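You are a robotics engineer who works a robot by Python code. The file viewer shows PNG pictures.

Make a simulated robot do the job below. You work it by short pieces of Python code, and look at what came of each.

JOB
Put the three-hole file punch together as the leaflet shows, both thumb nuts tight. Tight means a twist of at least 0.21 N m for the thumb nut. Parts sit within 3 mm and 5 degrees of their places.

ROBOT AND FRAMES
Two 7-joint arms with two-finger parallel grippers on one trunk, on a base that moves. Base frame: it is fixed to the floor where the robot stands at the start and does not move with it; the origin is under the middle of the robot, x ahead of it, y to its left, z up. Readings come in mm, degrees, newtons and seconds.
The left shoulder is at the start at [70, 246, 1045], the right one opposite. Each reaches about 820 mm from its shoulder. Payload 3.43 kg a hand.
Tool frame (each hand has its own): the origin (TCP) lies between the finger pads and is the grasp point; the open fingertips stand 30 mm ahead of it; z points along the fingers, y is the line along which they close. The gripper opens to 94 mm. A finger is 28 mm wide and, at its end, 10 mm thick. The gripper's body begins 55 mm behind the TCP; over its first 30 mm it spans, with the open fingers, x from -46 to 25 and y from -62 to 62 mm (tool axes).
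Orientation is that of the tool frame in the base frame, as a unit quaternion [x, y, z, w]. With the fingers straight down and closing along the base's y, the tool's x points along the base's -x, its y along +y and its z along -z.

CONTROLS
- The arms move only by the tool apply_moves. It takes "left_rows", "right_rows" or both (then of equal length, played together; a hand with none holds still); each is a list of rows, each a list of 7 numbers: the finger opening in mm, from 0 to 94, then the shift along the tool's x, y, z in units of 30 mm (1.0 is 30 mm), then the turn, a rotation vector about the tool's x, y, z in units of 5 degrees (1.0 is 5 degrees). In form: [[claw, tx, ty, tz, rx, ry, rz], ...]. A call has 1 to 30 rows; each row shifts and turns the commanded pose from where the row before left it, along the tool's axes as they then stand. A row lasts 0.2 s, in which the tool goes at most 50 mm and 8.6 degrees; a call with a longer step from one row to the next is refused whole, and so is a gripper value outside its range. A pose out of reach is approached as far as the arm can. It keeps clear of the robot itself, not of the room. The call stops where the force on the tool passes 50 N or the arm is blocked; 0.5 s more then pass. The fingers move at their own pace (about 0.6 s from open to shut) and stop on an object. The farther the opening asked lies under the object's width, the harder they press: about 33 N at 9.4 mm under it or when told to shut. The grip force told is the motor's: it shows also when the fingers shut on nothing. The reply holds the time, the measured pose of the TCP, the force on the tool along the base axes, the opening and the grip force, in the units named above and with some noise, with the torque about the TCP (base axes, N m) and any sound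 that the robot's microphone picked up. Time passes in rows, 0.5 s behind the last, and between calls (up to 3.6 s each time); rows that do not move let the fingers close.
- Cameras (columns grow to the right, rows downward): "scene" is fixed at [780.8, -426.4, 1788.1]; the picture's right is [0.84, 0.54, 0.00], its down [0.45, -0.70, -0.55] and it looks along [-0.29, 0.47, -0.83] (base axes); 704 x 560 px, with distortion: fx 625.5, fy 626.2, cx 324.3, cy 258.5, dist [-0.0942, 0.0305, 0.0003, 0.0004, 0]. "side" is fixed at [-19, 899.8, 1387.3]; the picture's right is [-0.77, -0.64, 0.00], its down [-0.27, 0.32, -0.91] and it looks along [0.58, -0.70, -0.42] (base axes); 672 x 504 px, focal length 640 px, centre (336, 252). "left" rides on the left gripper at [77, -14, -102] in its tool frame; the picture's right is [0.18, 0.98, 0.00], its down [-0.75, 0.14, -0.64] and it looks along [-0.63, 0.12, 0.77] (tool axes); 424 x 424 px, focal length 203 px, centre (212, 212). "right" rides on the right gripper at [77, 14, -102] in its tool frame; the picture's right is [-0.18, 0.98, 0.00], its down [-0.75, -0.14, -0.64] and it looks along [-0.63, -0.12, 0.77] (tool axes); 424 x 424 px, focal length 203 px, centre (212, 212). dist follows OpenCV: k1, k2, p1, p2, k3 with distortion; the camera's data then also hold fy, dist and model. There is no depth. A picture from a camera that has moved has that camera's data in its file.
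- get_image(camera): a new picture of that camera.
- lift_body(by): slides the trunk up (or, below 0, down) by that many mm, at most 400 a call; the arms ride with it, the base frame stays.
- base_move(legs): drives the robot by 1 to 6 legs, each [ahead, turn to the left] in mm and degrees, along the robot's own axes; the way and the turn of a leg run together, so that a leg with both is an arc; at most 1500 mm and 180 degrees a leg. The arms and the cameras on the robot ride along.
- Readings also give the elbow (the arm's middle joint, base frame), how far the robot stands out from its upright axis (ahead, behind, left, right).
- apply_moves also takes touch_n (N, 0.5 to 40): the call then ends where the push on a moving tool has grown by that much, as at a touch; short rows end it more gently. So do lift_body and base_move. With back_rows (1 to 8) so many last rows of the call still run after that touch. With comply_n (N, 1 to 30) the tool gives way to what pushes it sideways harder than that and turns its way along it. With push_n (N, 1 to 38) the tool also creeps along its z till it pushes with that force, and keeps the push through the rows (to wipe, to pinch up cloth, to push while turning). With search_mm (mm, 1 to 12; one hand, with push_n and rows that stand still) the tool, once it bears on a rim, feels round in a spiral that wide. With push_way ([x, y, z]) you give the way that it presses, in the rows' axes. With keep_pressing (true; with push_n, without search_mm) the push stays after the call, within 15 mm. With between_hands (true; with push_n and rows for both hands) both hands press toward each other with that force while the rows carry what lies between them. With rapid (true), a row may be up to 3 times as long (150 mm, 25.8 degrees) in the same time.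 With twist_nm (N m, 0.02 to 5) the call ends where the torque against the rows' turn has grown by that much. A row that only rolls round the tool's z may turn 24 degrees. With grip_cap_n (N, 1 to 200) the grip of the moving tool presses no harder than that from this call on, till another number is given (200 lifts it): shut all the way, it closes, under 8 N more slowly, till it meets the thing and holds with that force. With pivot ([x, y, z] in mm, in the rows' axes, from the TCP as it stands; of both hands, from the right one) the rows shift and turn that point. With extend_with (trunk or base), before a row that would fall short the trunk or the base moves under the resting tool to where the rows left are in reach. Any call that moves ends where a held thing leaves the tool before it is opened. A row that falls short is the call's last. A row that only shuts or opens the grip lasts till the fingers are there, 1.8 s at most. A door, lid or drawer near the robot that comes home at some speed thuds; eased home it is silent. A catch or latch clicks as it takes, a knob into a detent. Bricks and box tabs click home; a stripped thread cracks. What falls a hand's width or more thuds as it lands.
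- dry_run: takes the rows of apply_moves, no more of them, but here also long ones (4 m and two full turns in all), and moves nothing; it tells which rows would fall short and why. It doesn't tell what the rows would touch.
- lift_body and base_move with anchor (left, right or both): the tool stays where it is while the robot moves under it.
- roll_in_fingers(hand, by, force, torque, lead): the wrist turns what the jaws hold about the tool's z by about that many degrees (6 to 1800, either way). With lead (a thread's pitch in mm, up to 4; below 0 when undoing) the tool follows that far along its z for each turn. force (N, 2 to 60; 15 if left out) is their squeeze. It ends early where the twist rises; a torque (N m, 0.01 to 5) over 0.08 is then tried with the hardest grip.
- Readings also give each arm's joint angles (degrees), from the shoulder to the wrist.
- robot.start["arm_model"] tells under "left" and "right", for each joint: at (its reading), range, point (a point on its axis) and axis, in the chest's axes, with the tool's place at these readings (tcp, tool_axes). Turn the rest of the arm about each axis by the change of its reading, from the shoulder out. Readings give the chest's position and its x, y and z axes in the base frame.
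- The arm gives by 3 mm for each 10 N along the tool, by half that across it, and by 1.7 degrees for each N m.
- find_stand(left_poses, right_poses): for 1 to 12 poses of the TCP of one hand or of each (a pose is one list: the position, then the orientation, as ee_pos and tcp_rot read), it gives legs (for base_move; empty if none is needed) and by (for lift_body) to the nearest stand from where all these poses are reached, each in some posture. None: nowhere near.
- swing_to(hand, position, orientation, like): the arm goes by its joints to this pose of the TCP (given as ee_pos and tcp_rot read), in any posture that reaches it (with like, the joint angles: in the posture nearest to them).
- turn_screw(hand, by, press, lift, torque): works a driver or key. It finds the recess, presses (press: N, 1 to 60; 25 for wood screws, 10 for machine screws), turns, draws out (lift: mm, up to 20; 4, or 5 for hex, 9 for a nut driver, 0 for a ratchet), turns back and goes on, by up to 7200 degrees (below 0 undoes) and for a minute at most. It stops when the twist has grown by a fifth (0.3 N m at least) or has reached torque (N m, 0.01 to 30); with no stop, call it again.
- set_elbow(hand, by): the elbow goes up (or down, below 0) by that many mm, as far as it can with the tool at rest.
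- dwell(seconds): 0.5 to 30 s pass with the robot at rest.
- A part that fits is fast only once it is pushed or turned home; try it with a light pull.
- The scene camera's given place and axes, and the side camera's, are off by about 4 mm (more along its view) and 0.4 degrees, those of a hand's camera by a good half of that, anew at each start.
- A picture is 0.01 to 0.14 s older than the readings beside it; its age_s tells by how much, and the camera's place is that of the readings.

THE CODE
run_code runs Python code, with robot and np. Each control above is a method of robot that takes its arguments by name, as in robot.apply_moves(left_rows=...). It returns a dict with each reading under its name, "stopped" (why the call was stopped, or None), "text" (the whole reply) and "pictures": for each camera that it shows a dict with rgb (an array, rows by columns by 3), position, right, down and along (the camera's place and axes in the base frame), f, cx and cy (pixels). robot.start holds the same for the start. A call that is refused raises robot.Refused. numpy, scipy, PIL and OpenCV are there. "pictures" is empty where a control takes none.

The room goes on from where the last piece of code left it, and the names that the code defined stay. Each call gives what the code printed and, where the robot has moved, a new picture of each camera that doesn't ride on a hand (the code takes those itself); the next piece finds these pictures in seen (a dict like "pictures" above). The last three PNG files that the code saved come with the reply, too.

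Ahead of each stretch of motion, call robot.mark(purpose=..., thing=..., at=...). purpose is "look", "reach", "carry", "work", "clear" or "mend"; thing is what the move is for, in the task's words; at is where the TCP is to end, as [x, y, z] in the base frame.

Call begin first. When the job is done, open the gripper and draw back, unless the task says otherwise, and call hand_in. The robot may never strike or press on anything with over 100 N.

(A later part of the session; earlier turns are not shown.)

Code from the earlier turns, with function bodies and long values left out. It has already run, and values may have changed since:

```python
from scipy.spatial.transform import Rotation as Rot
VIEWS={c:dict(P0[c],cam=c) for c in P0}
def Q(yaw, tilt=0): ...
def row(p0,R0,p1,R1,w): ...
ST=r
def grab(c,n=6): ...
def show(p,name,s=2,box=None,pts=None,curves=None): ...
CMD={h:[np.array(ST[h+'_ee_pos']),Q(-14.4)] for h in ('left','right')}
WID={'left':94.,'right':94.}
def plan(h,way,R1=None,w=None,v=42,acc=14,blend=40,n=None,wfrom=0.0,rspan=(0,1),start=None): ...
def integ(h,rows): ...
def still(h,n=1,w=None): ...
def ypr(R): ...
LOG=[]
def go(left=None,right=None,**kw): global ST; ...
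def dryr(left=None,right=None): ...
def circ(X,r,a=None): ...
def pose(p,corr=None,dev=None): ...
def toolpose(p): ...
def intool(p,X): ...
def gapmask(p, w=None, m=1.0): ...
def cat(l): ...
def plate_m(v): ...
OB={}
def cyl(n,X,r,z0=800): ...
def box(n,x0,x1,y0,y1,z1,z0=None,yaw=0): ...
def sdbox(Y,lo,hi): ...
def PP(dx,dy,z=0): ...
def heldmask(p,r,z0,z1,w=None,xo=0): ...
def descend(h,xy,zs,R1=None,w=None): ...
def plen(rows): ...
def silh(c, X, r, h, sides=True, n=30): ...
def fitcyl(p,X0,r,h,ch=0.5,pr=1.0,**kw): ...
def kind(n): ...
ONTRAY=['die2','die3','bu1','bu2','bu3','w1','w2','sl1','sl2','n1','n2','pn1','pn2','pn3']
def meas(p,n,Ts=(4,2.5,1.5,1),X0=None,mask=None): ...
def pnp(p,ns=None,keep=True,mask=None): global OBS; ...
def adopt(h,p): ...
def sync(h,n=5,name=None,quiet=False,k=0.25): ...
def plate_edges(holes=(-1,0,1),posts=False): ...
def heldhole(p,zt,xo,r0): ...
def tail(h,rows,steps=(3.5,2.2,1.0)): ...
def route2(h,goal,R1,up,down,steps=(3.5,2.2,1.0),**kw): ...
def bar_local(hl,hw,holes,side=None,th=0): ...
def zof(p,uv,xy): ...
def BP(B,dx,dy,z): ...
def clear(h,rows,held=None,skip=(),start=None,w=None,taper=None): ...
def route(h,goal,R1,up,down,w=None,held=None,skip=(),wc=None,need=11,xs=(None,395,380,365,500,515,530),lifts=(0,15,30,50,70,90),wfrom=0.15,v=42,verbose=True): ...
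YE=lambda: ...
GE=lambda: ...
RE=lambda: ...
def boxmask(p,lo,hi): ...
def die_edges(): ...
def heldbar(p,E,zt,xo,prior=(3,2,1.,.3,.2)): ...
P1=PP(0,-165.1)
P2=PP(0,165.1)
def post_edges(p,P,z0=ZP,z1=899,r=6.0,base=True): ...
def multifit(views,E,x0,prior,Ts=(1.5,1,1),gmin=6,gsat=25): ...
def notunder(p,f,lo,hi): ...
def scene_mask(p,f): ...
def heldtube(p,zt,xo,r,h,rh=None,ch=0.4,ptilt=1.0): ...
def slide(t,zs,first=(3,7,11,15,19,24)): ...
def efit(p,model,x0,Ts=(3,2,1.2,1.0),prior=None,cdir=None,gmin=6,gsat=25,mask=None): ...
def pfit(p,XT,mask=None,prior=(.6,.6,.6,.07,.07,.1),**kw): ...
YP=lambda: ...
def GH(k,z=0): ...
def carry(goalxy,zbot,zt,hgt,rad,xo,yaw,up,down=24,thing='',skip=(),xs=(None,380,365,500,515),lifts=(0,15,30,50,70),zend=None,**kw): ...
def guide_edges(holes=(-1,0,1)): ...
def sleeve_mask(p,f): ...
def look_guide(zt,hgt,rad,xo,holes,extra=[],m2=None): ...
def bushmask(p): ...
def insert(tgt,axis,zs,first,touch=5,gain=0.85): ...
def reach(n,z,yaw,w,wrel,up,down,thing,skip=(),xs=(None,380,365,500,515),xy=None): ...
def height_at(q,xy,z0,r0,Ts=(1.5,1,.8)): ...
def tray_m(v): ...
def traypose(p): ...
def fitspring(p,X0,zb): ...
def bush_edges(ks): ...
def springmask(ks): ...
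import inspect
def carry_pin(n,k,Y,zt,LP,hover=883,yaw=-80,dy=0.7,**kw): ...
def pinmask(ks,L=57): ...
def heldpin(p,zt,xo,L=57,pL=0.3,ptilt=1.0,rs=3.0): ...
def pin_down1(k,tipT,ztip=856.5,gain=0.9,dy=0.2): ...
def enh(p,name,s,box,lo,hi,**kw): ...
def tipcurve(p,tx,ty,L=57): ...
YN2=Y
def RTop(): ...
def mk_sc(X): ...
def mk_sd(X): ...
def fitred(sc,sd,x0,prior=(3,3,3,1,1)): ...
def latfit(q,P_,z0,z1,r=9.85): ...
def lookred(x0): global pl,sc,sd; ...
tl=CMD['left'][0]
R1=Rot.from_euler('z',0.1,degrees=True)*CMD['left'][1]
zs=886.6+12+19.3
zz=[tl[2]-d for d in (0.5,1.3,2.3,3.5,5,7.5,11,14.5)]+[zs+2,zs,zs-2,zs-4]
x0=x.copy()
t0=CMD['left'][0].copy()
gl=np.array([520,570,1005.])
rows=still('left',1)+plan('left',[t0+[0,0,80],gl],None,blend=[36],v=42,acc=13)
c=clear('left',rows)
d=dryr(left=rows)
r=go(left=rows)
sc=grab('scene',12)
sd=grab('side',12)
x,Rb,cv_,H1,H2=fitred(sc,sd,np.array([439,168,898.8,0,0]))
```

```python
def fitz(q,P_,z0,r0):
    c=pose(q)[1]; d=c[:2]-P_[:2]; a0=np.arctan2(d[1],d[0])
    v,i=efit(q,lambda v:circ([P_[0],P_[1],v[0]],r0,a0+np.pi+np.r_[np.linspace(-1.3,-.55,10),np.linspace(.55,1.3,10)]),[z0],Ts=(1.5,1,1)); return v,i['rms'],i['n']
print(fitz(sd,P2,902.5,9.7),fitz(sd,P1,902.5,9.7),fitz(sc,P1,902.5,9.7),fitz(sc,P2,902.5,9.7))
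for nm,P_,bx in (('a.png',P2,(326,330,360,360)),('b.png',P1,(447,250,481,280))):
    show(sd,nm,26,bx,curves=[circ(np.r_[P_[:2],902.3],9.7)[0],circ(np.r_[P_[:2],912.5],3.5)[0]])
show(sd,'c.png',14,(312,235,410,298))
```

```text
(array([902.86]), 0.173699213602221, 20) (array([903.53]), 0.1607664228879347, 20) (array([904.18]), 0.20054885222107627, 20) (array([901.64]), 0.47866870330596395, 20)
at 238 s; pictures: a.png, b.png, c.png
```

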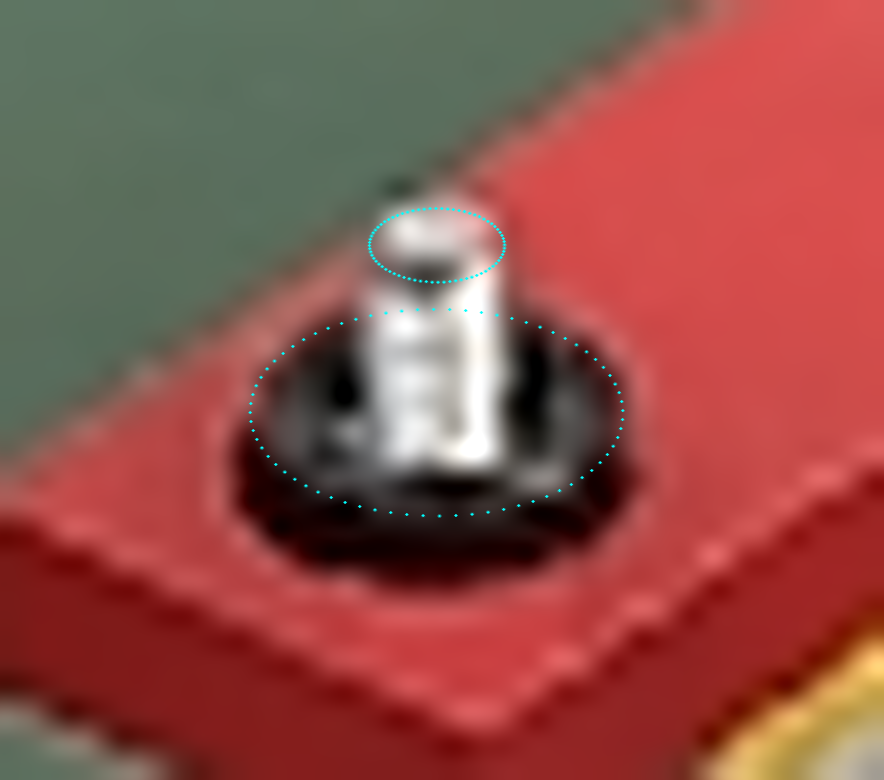

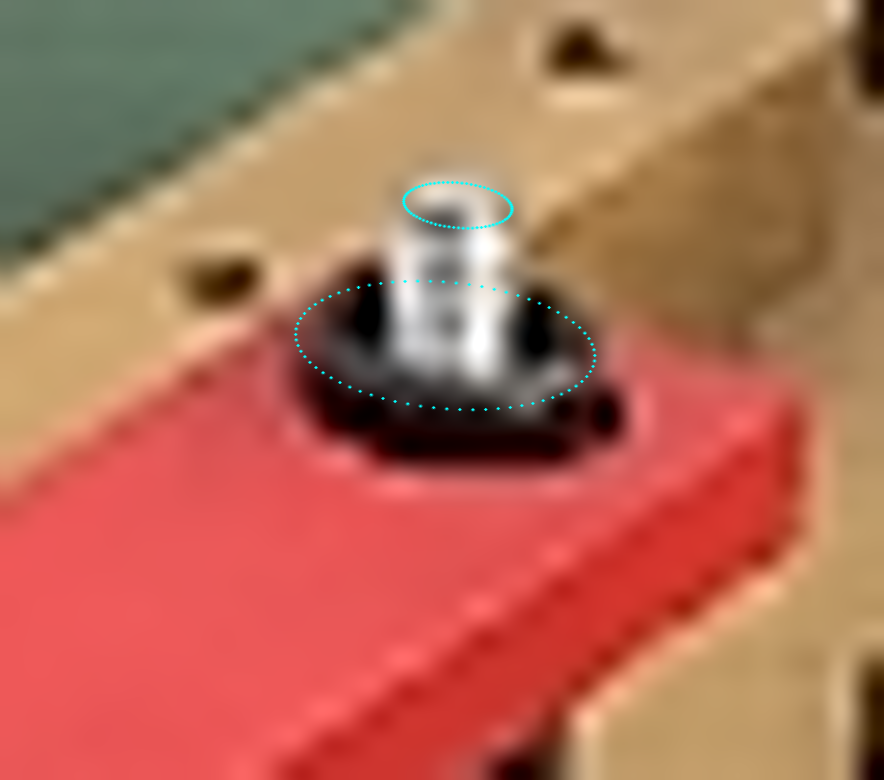

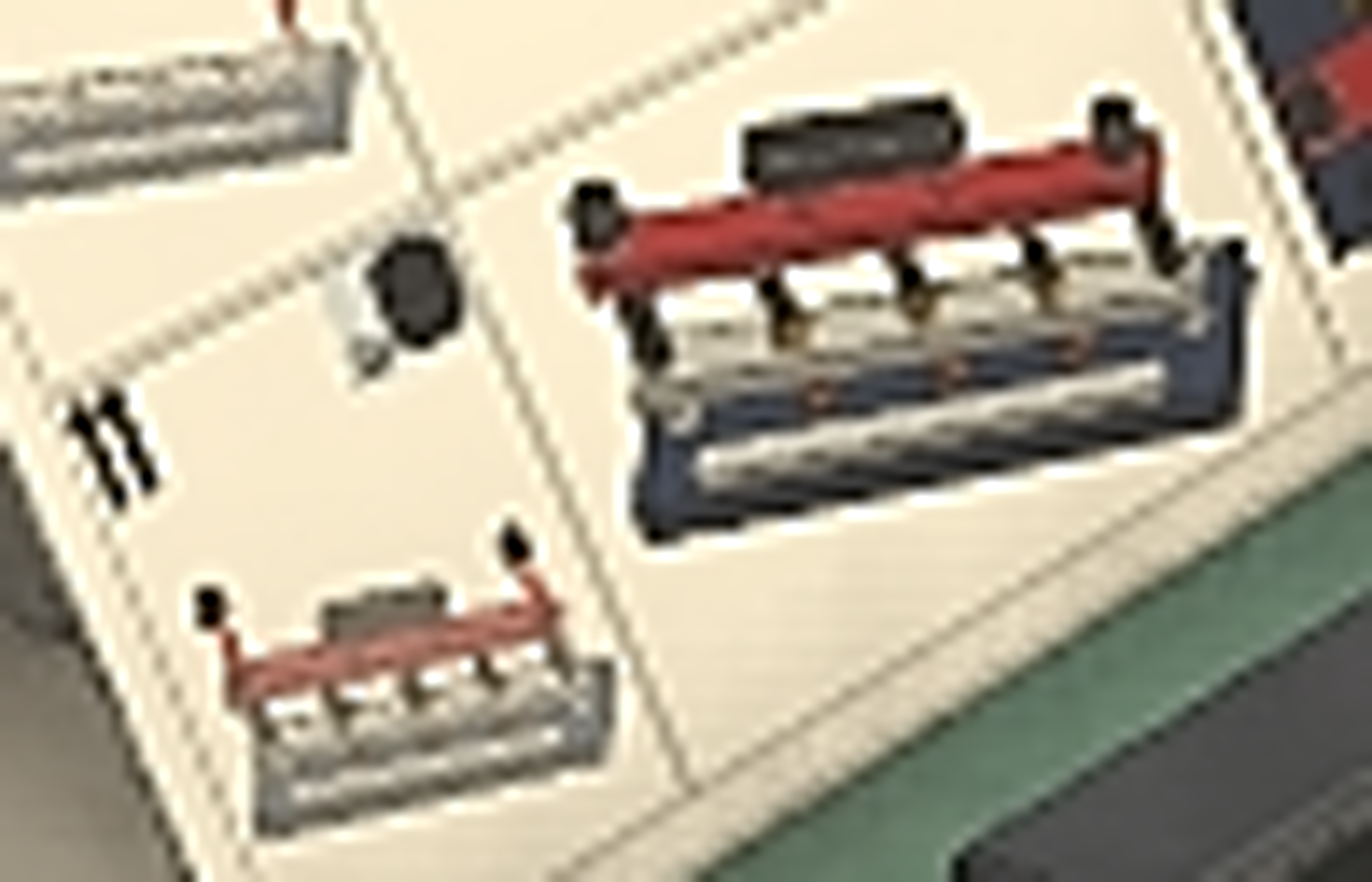

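```python
HN=17.3
zt=YN2[2]; xo=YN2[0]; OB.pop('n2'); ONTRAY.remove('n2')
t0,R0=CMD['right']; print(t0)
cl=[row(t0,R0,t0+R0.apply([0,YN2[1]*.6,0]),R0,0)]
st=integ('right',cl); WID['right']=0
goal=np.r_[P1[:2],919+zt+HN]-Q(-80).apply([xo,0,0])
rows=tail('right',cl+still('right',1,0)+plan('right',[st[0]+[0,0,70],[432,-70,goal[2]+20],goal+[0,0,20],goal+[0,0,6.7]],Q(-80),blend=[45,70,9],start=st))
c=clear('right',rows[:-4],held=([xo-15,-15,zt],[xo+15,15,zt+HN]),w=30); print(c); assert min(v[0] for v in c.values())>12
d=dryr(right=rows+[[0,0,0,.6,0,0,0]]); assert 'every' in d,d
robot.mark(purpose='carry',thing='thumb nut',at=[440,3,948])
r=go(right=rows)
def look_top():
    p=sync('right'); mk=heldmask(p,15.3,zt,zt+HN,xo=xo)
    mk=notunder(p,notunder(p,notunder(p,mk,[421.5,-14,886.6],[456.5,351,898.6]),[424,102,917],[454,234,931.5]),[465.5,48,815],[481.5,288,829.2])
    mk=sleeve_mask(p,notunder(p,mk,[422.5,-14,831.6],[456.5,349,843.2]))
    i=pfit(p,cat([plate_edges(()),YP()]),mk,gmin=3,gsat=12); t,R=adopt('right',p); print(' true',t,ypr(R)); return p,t,R,i
p,t,R,i=look_top()
B,v,i1=heldtube(p,zt,xo,15,HN,ptilt=.3)
show(p,'a.png',3,(0,0,424,300),curves=[i['X']])
show(p,'b.png',10,(175,130,255,220),curves=[i1['X']],pts=[np.r_[P1[:2],913]])
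```

```text
[ 410.19 -276.42  841.31]
{'finger': (29.2, 'post1', 12), 'body': (87.3, 'rack', 1), 'cam': (112.5, 'n1', 1), 'held': (22.0, 'post1', 12)}
t 241.6 stopped: None {}
  right pos [438.3, 3.0, 955.3] cmd [439.7    3.18 954.92] yaw/tilt [-80.02  -0.24  -0.1 ] F [0.5, -0.3, 0.4] T [-0.02, 0.0, 0.0] w 29.9 g 32.8 q [120.  39.  70. 102.  80. 104. -89.]
  text: ["right joints allow a turn about the tool's z of: [290.0, -80.0]"]
r67 fused [438.87   3.22 955.31] [-80.    -0.2   -0.12] diff to cmd [-0.83  0.04  0.39] cam-read [1.14 0.43 0.02]
 pfit dev [ 0.19  0.07 -0.69  0.01 -0.01  0.07] rms 0.34 269
 true [439.17   3.3  954.61] [-79.93  -0.18  -0.12]
 held tube [-0.71 -0.08 -0.42 14.89  0.  ] 0.35 76 bottom [439.12   2.39 918.7 ] top [439.15   2.55 936.  ]
at 242 s; pictures: scene, side, a.png, b.png
```

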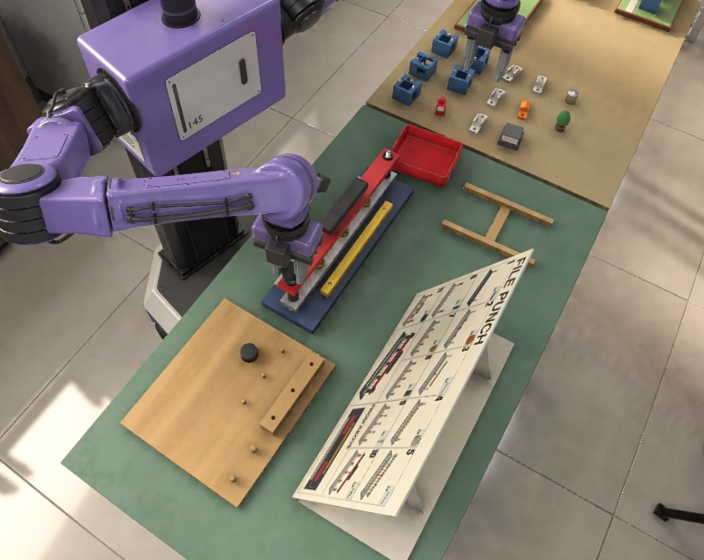

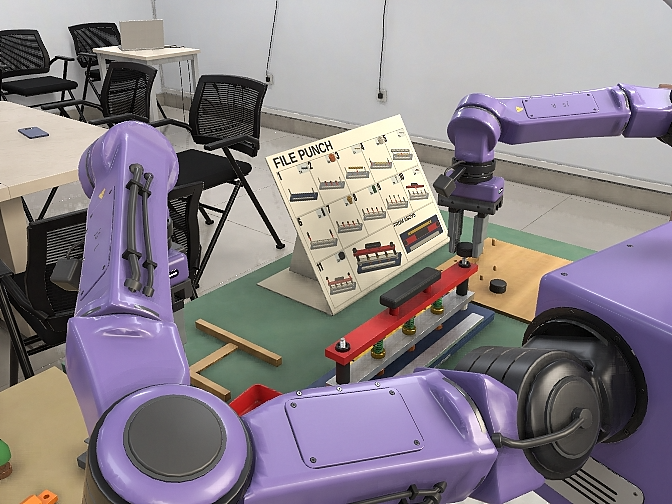

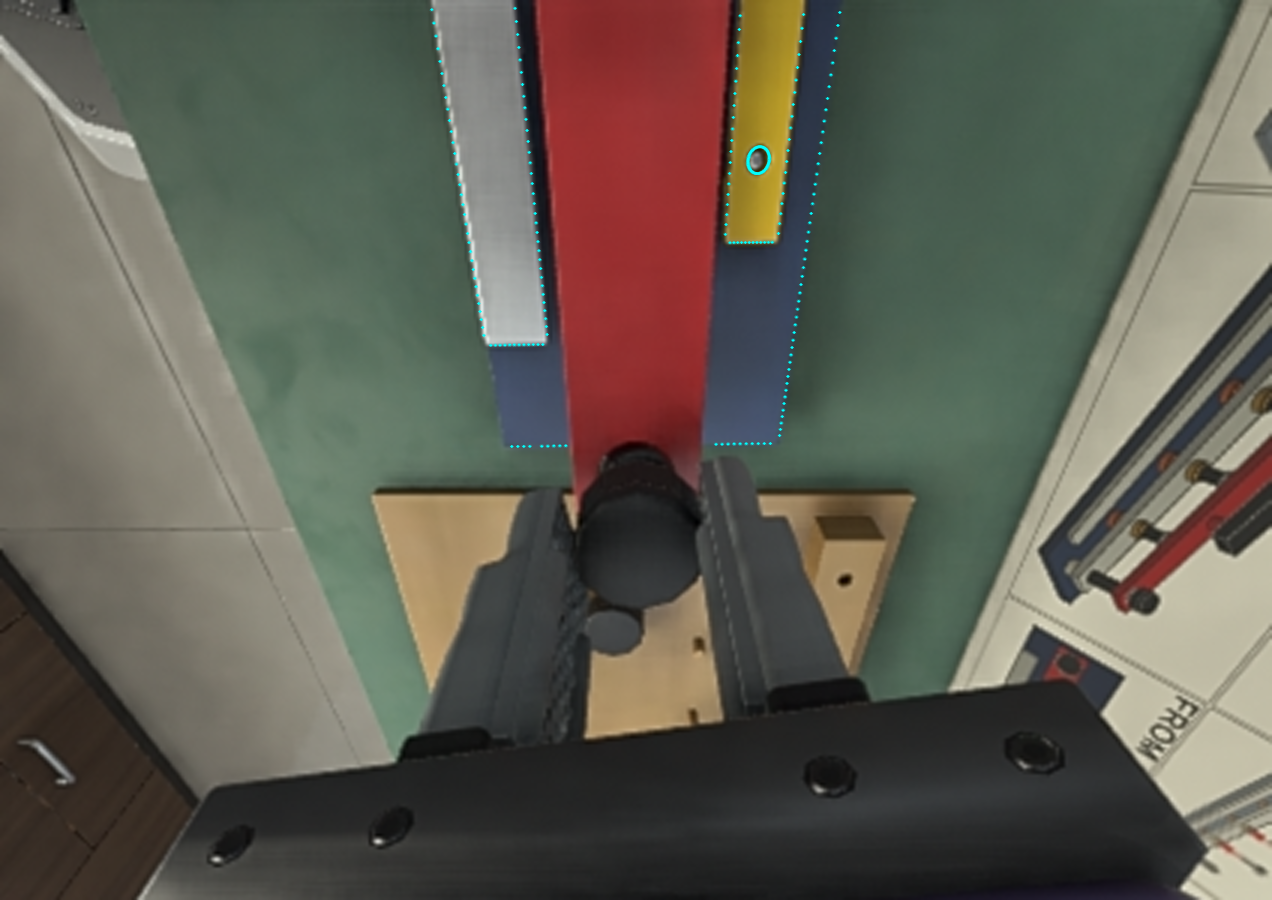

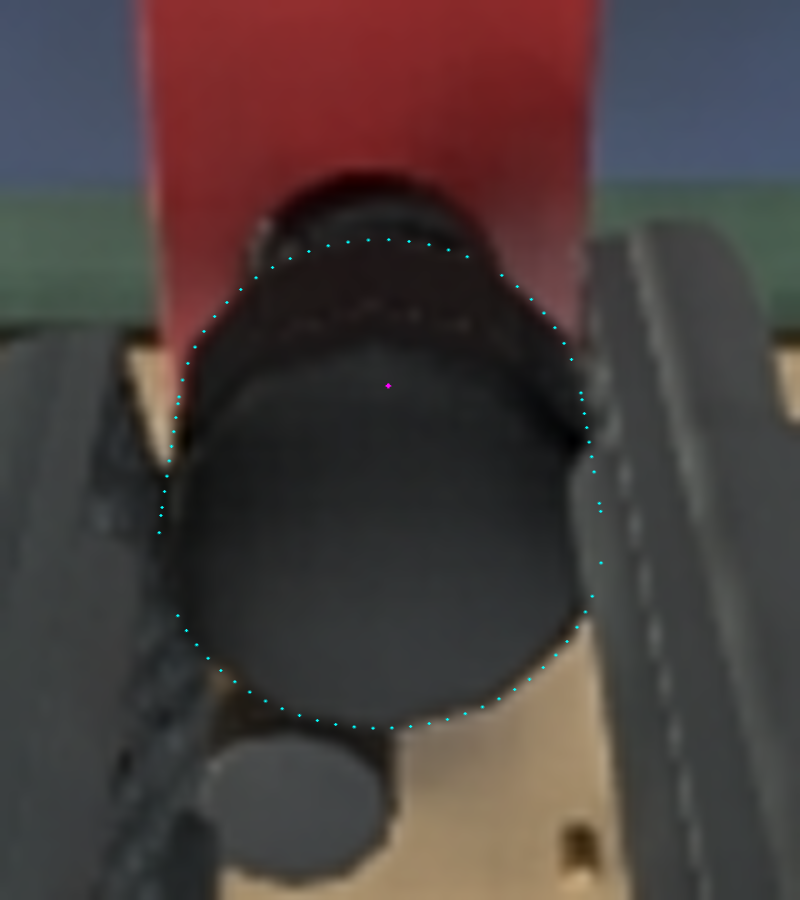

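```python
xo=-0.55
ax=t+R.apply([xo,-.05,zt+HN]); d=(P1[:2]-ax[:2])*np.array([.6,.85]); print(ax,d)
zz=[t[2]-k for k in (0.7,1.8,3,4.2,5.4,6.6,7.8,9,10.2,11.4,12.6)]
r=go(right=descend('right',t[:2]+d,zz),touch_n=4)
p,t,R,i=look_top()
print('nut bottom',t+R.apply([xo,-.05,zt+HN]))
sd=grab('side',10); show(sd,'a.png',20,(440,230,490,285),curves=[silh(pose(sd)[1],t+R.apply([xo,-.05,zt]),15,HN)[0]])
show(p,'b.png',10,(175,130,255,220),pts=[np.r_[P1[:2],913]])
```

```text
[439.1    2.68 918.7 ] [0.39 0.19]
t 244.1 stopped: None {}
  right pos [439.0, 4.1, 942.9] cmd [439.56   3.49 942.01] yaw/tilt [-80.02  -0.24  -0.1 ] F [-1.9, -0.3, 3.9] T [0.0, 0.02, 0.01] w 29.9 g 33.0 q [119.  39.  70. 102.  80. 102. -88.]
  text: ["right joints allow a turn about the tool's z of: [300.0, -80.0]"]
r68 fused [439.69   3.54 943.26] [-80.    -0.18  -0.08] diff to cmd [0.13 0.05 1.24] cam-read [ 1.38 -1.13  0.71]
 pfit dev [ 0.18 -0.43  0.08 -0.02 -0.01  0.05] rms 0.32 242
 true [439.95   3.06 943.37] [-79.95  -0.17  -0.11]
nut bottom [439.89   2.44 907.45]
at 244 s; pictures: scene, side, a.png, b.png
```

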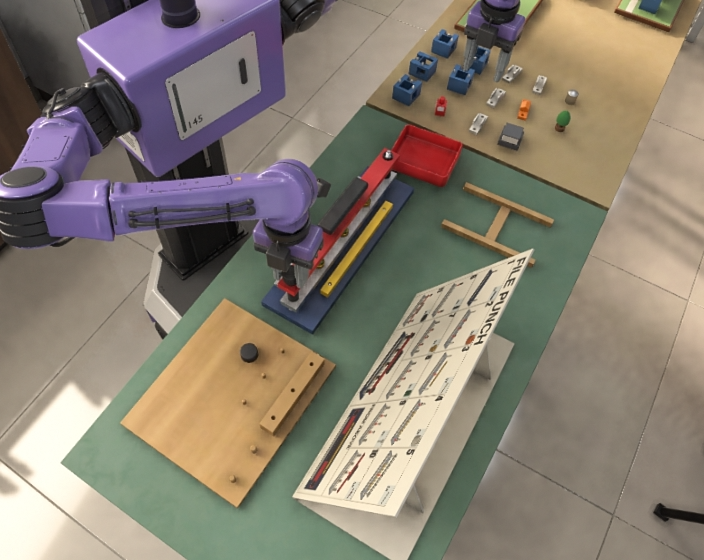

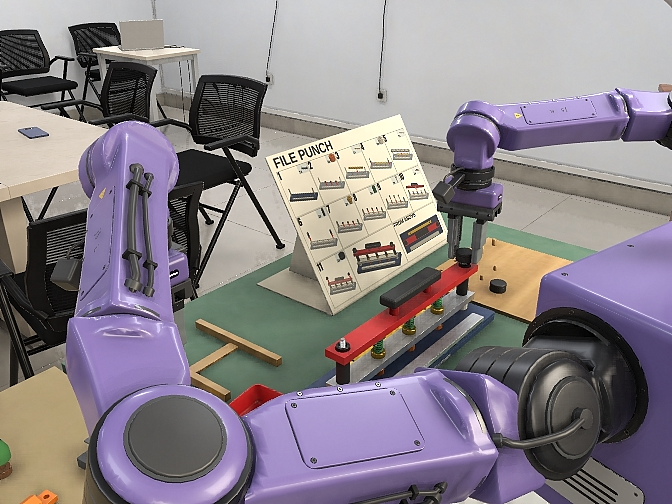

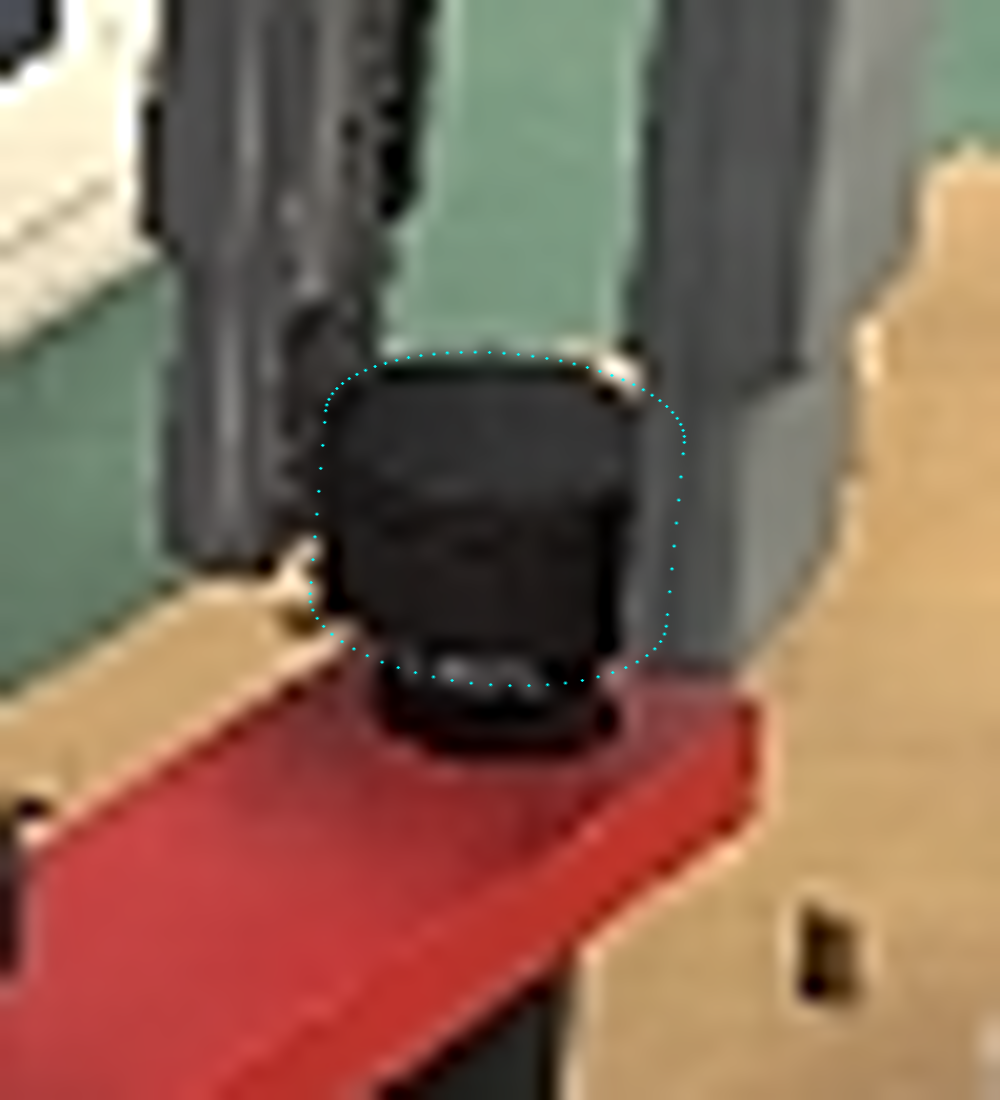

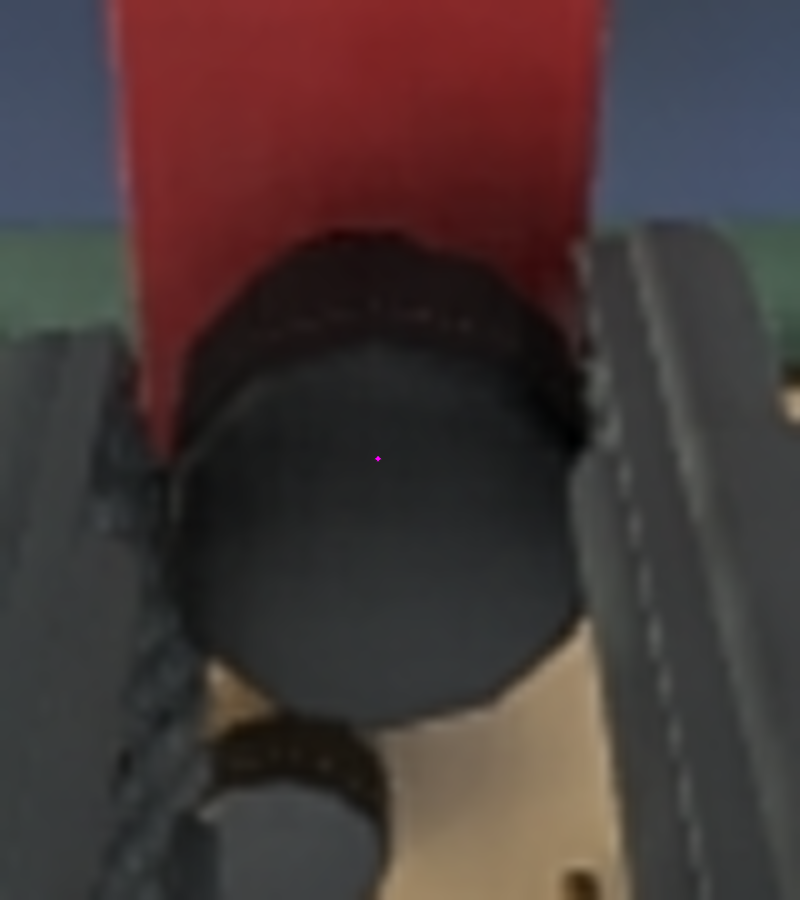

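```python
def nuttop(sd,P_,z0):
    c=pose(sd)[1]; d=c[:2]-P_[:2]; a0=np.arctan2(d[1],d[0])
    v,i=efit(sd,lambda v:circ([P_[0],P_[1],v[0]],14.8,a0+np.pi+np.linspace(-.5,.4,14)),[z0],Ts=(2,1.5,1)); return round(v[0],2),round(i['rms'],2),i['n']
print('top before',nuttop(sd,P1,924))
robot.mark(purpose='work',thing='thumb nut',at=[440,3,939])
def roll(by,lead=1.25,torque=0.3,force=15):
    global ST
    r=robot.roll_in_fingers(hand='right',by=by,force=force,torque=torque,lead=lead); ST=r; LOG.append(r['text']); print(r['text'])
    CMD['right']=[np.array(r['right_ee_pos']),Rot.from_quat(r['right_tcp_rot'])]; WID['right']=r['right_width']; print(ypr(CMD['right'][1])); return r
r=roll(360)
p=sync('right'); sd=grab('side',10); print('top after',nuttop(sd,P1,923))
show(sd,'a.png',20,(440,230,490,285)); show(p,'b.png',3,(0,0,424,300))
```

```text
top before (np.float64(924.84), 0.16, 14)
time: 263.0
left_ee_pos: [518.6, 568.1, 1004.0]
left_tcp_rot: [0.707, 0.707, 0.0, -0.002]
left_force: [-0.2, -0.2, -0.5]
left_mean force: [-0.09, 0.02, 0.1]
left_ft_torque: [0.01, -0.01, 0.01]
left_width: 54.3
left_grip_force: 0.0
left_joint angles: [154.4, 81.3, 45.3, 106.3, -26.2, -135.1, -1.8]
left_elbow: [247.5, 741.0, 1095.4]
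right_ee_pos: [441.1, 3.3, 942.1]
right_tcp_rot: [0.764, -0.645, 0.0, 0.0]
right_force: [0.4, 0.7, 0.5]
right_mean force: [0.11, 0.07, -0.29]
right_ft_torque: [-0.02, 0.02, 0.01]
right_width: 46.4
right_grip_force: 0.0
right_joint angles: [100.0, 41.4, 91.8, 102.4, 58.8, 119.2, 87.1]
right_elbow: [193.0, -219.5, 1087.8]
trunk travel left (down, up): [-625.0, 215.0]
robot x, y, heading: [1.6, 257.9, -14.6]
stands out: [543.0, 272.0, 596.0, 481.0]
chest position: [3.2, 258.5, 1046.3]
chest axes: [[0.9686, -0.2486, -0.0001], [0.2486, 0.9686, -0.0002], [0.0001, 0.0001, 1.0]]
fingers rolled: 360.0
strokes: 3
[99.66  0.    0.  ]
r69 fused [440.46   3.41 942.5 ] [99.69 -0.03  0.03] diff to cmd [-0.64  0.11  0.4 ] cam-read [-1.29  0.22  0.81]
top after (np.float64(924.07), 0.23, 14)
at 263 s; pictures: scene, side, a.png, b.png
```

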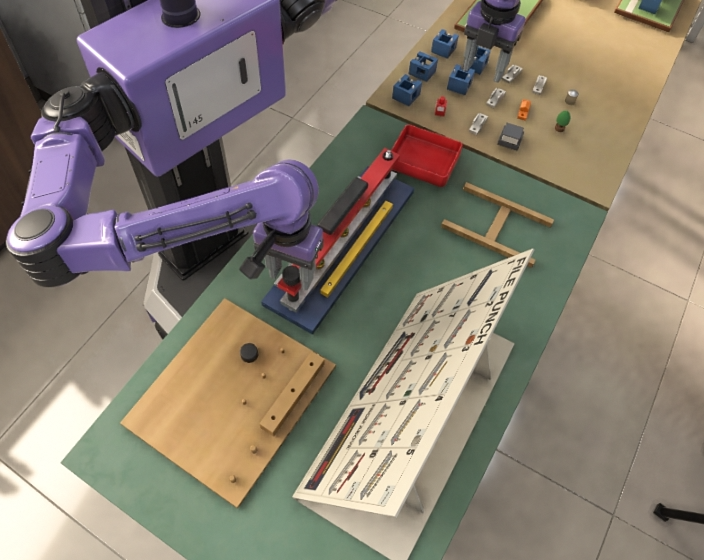

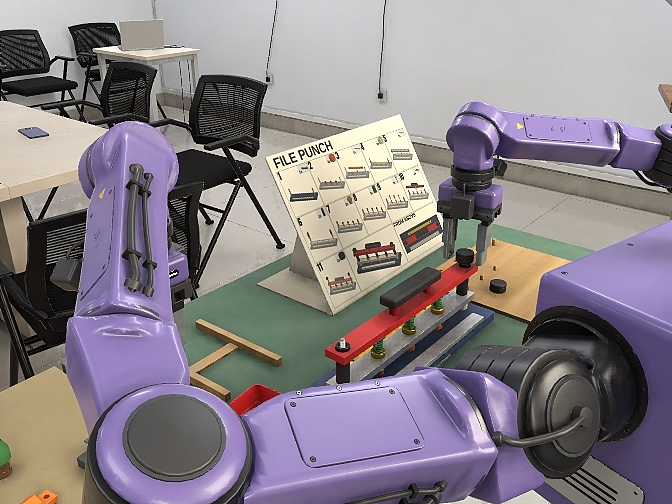

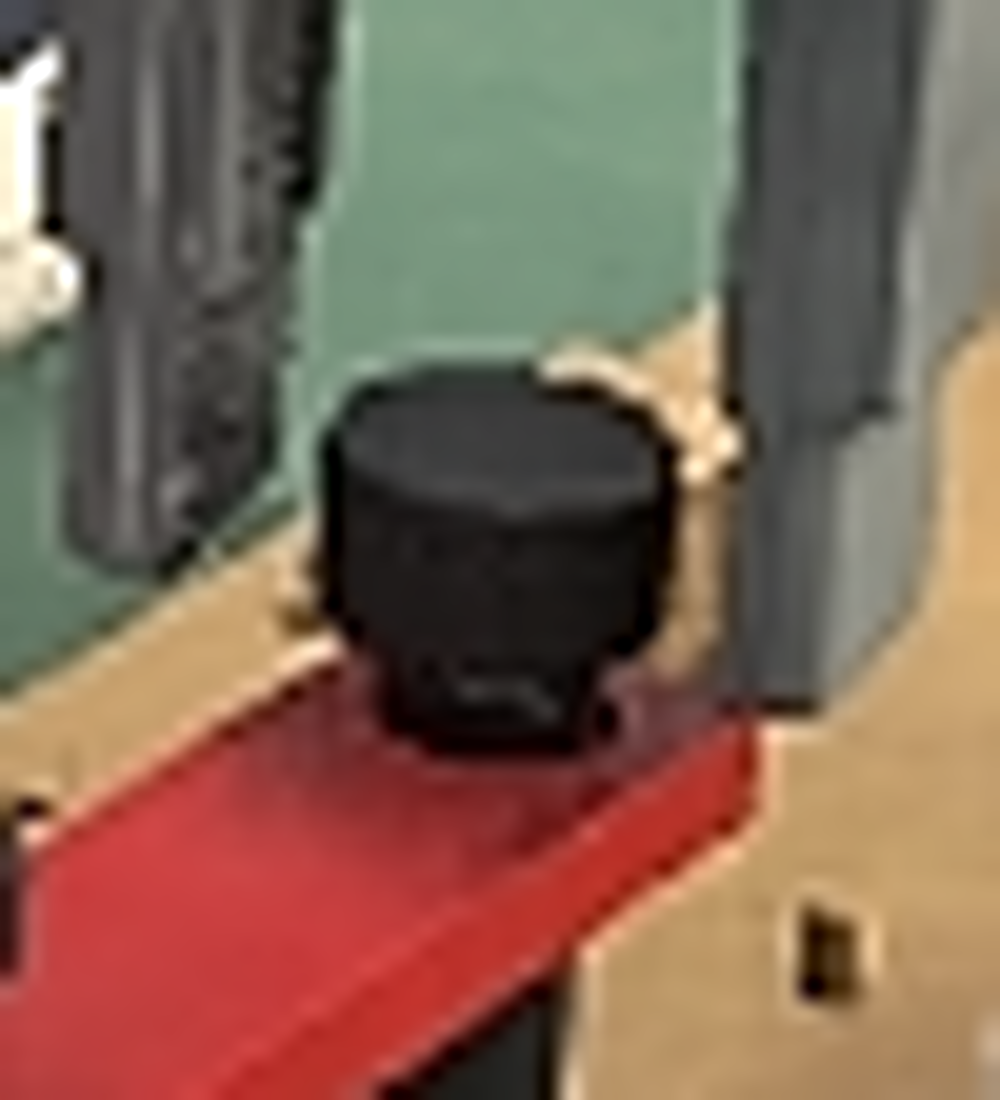

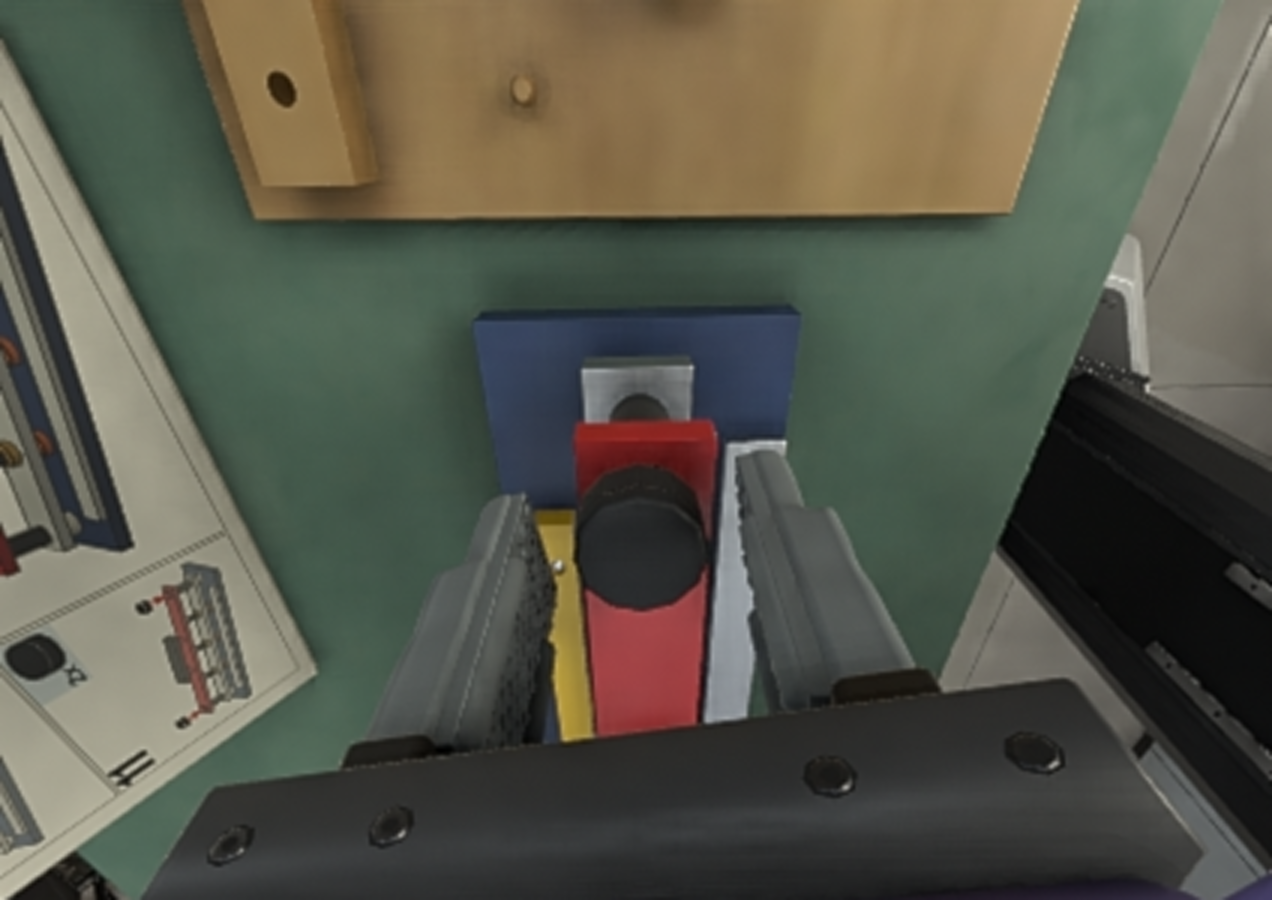

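```python
r=roll(1800)
p=sync('right'); sd=grab('side',10); print('top after',nuttop(sd,P1,920))
show(sd,'a.png',20,(440,230,490,285)); show(p,'b.png',3,(0,0,424,300))
```

```text
time: 325.7
left_ee_pos: [518.7, 568.0, 1004.0]
left_tcp_rot: [0.707, 0.707, 0.0, -0.002]
left_force: [0.5, -0.8, 0.2]
left_mean force: [0.2, 0.05, -0.01]
left_ft_torque: [0.01, 0.02, 0.04]
left_width: 54.3
left_grip_force: 0.0
left_joint angles: [154.4, 81.3, 45.3, 106.3, -26.2, -135.1, -1.8]
left_elbow: [247.5, 741.0, 1095.4]
right_ee_pos: [438.2, 3.6, 939.6]
right_tcp_rot: [0.004, 1.0, -0.003, 0.002]
right_force: [-0.6, -0.3, 0.6]
right_mean force: [-0.16, 0.53, -0.18]
right_ft_torque: [0.03, 0.0, -0.07]
right_width: 47.6
right_grip_force: 0.1
right_joint angles: [80.6, 38.1, 114.4, 102.9, 31.4, 141.5, 173.6]
right_elbow: [206.0, -212.2, 1018.4]
trunk travel left (down, up): [-626.0, 214.0]
robot x, y, heading: [1.6, 257.9, -14.6]
stands out: [538.0, 272.0, 596.0, 479.0]
chest position: [3.2, 258.4, 1046.3]
chest axes: [[0.9686, -0.2486, -0.0001], [0.2486, 0.9686, -0.0001], [0.0002, 0.0001, 1.0]]
fingers rolled: 1000.0
strokes: 7
[-0.46  0.23 -0.34]
r70 fused [439.24   2.88 939.64] [-0.44  0.24 -0.25] diff to cmd [ 1.04 -0.72  0.04] cam-read [ 2.08 -1.43  0.09]
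top after (np.float64(920.63), 0.44, 7)
at 326 s; pictures: scene, side, a.png, b.png
```

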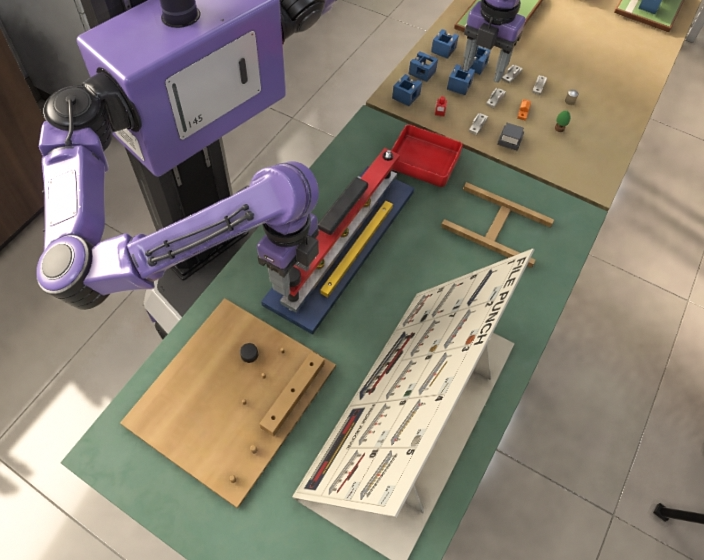

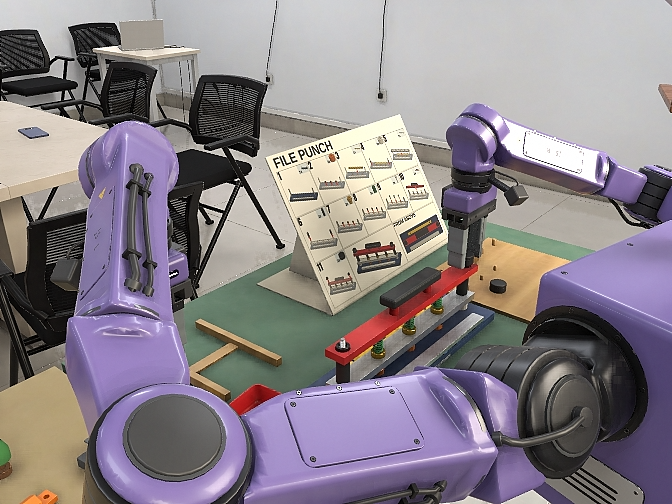

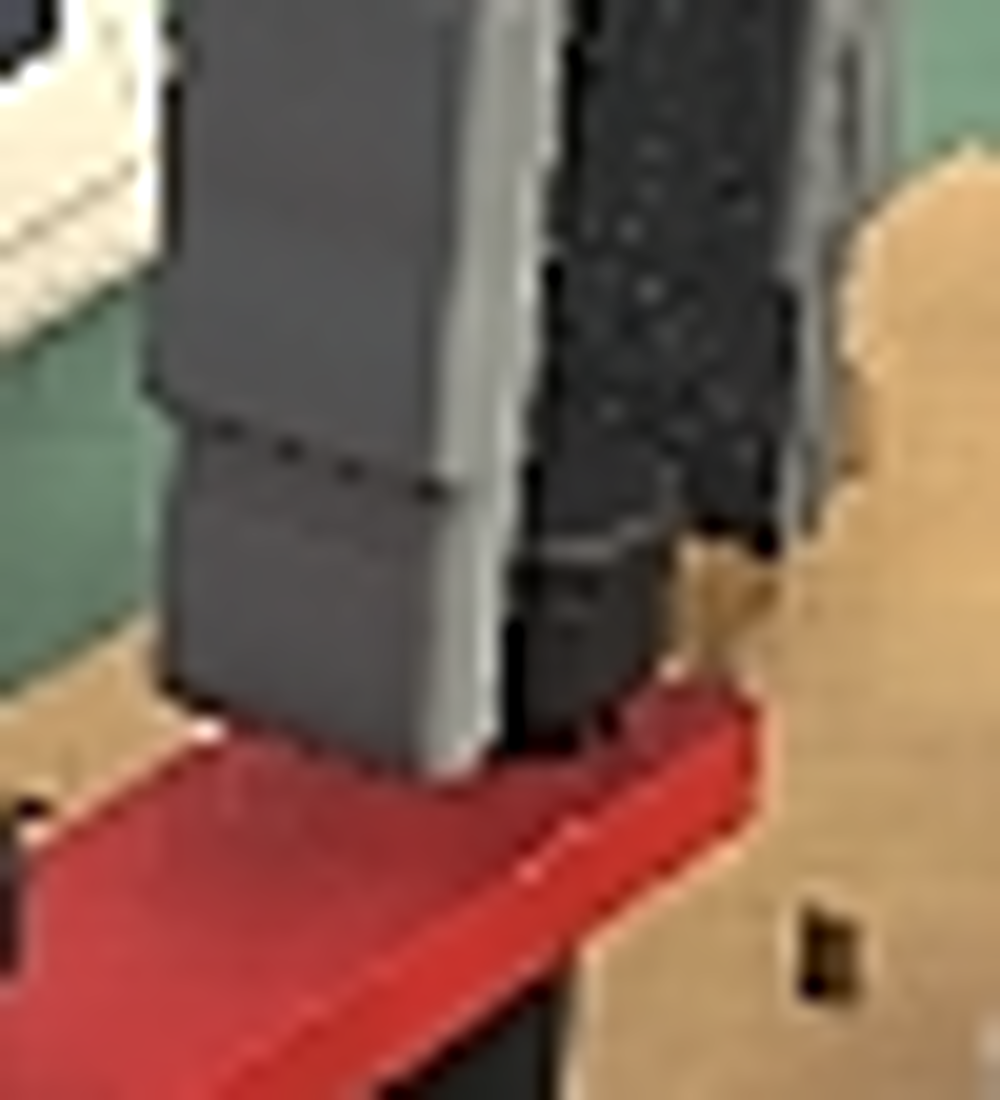

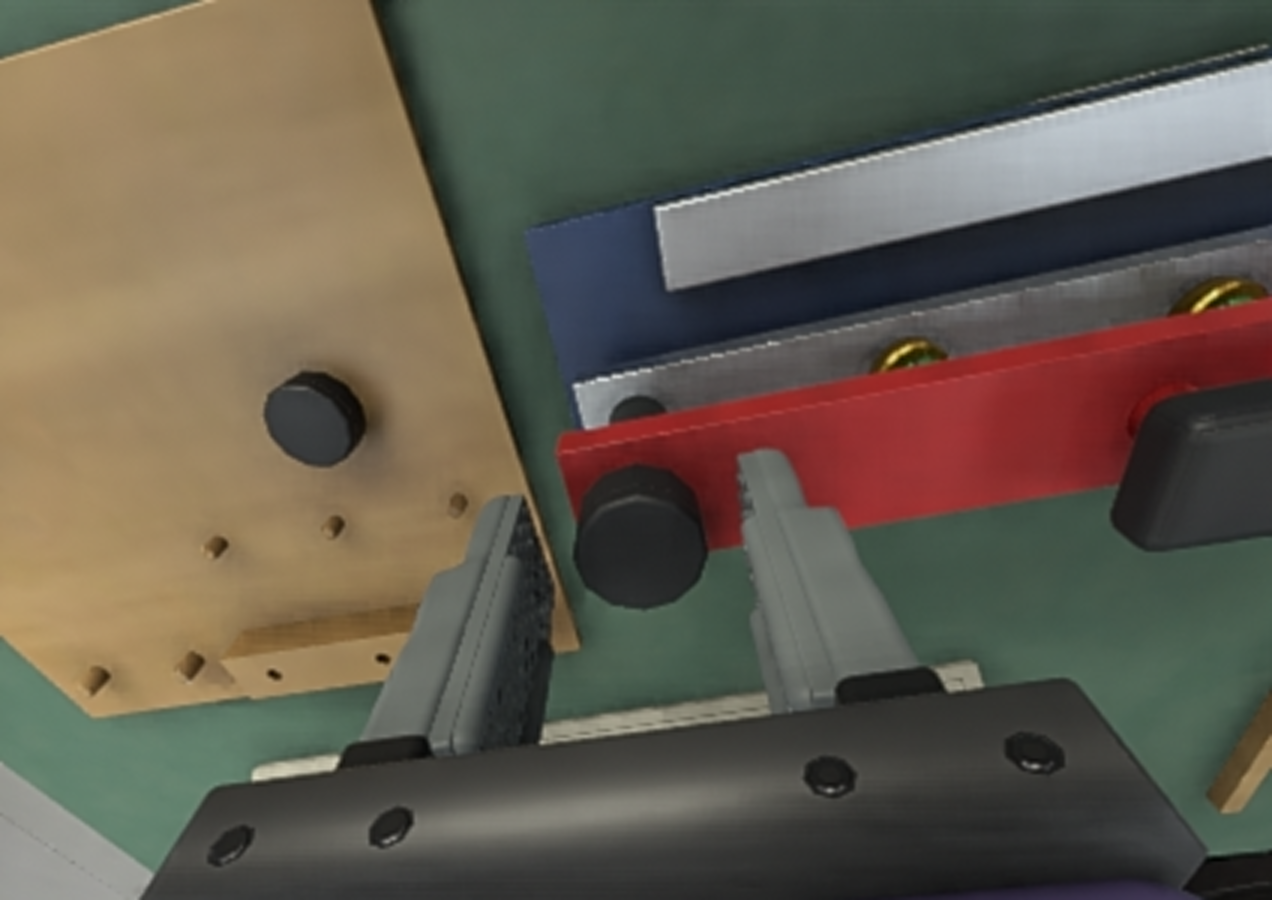

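```python
print({k:v for k,v in r.items() if k not in ('text','pictures') and not k.startswith('left')})
def handnut(p,P_,z0):
    mk=gapmask(p)
    mk=notunder(p,notunder(p,notunder(p,mk,[421.5,-14,886.6],[456.5,351,898.6]),[424,102,917],[454,234,931.5]),[465.5,48,815],[481.5,288,829.2])
    mk=notunder(p,notunder(p,mk,[422.5,-14,831.6],[456.5,349,843.2]),[P_[0]-15,P_[1]-15,903],[P_[0]+15,P_[1]+15,925])
    i=pfit(p,cat([plate_edges(()),YP()]),sleeve_mask(p,mk),gmin=3,gsat=12); t,R=adopt('right',p); c=pose(p)[1]
    v,i2=efit(p,lambda v:silh(c,[v[0],v[1],v[2]-.5],v[3],v[4]),[P_[0],P_[1],z0,14.9,15.5],Ts=(3,2,1.2,1),prior=[.15,.15,5,.1,2],gmin=3,gsat=12,mask=gapmask(p,m=.5))
    print(' true',t,ypr(R),'nut',v,round(i2['rms'],2),i2['n'],'in tool',intool(p,v[:3])); return v,i2
v,i2=handnut(VIEWS['r69'],P1,924); v,i2=handnut(p,P1,920.5)
show(p,'b.png',10,(175,140,255,220),curves=[i2['X']])
```

```text
{'stopped': None, 'time': 325.7, 'right_ee_pos': [438.2, 3.6, 939.6], 'right_tcp_rot': [0.004, 1.0, -0.003, 0.002], 'right_force': [-0.6, -0.3, 0.6], 'right_mean force': [-0.16, 0.53, -0.18], 'right_ft_torque': [0.03, 0.0, -0.07], 'right_width': 47.6, 'right_grip_force': 0.1, 'right_joint angles': [80.6, 38.1, 114.4, 102.9, 31.4, 141.5, 173.6], 'right_elbow': [206.0, -212.2, 1018.4], 'trunk travel left (down, up)': [-626.0, 214.0], 'robot x, y, heading': [1.6, 257.9, -14.6], 'stands out': [538.0, 272.0, 596.0, 479.0], 'chest position': [3.2, 258.4, 1046.3], 'chest axes': [[0.9686, -0.2486, -0.0001], [0.2486, 0.9686, -0.0001], [0.0002, 0.0001, 1.0]], 'fingers rolled': 1000.0, 'strokes': 7}
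 pfit dev [-0.32 -1.14 -0.26 -0.06  0.02  0.06] rms 0.3 243
 true [440.01   2.15 942.15] [99.74 -0.05 -0.03] nut [439.73   2.86 924.31  15.    14.24] 0.34 83 in tool [-0.75  0.14 17.84]
 pfit dev [-0.72  0.25  0.48  0.03  0.03 -0.02] rms 0.27 166
 true [438.46   3.16 940.08] [-0.46  0.21 -0.22] nut [439.77   3.09 921.22  14.95  15.12] 0.23 86 in tool [-1.24  0.01 18.86]
at 326 s; pictures: b.png
```

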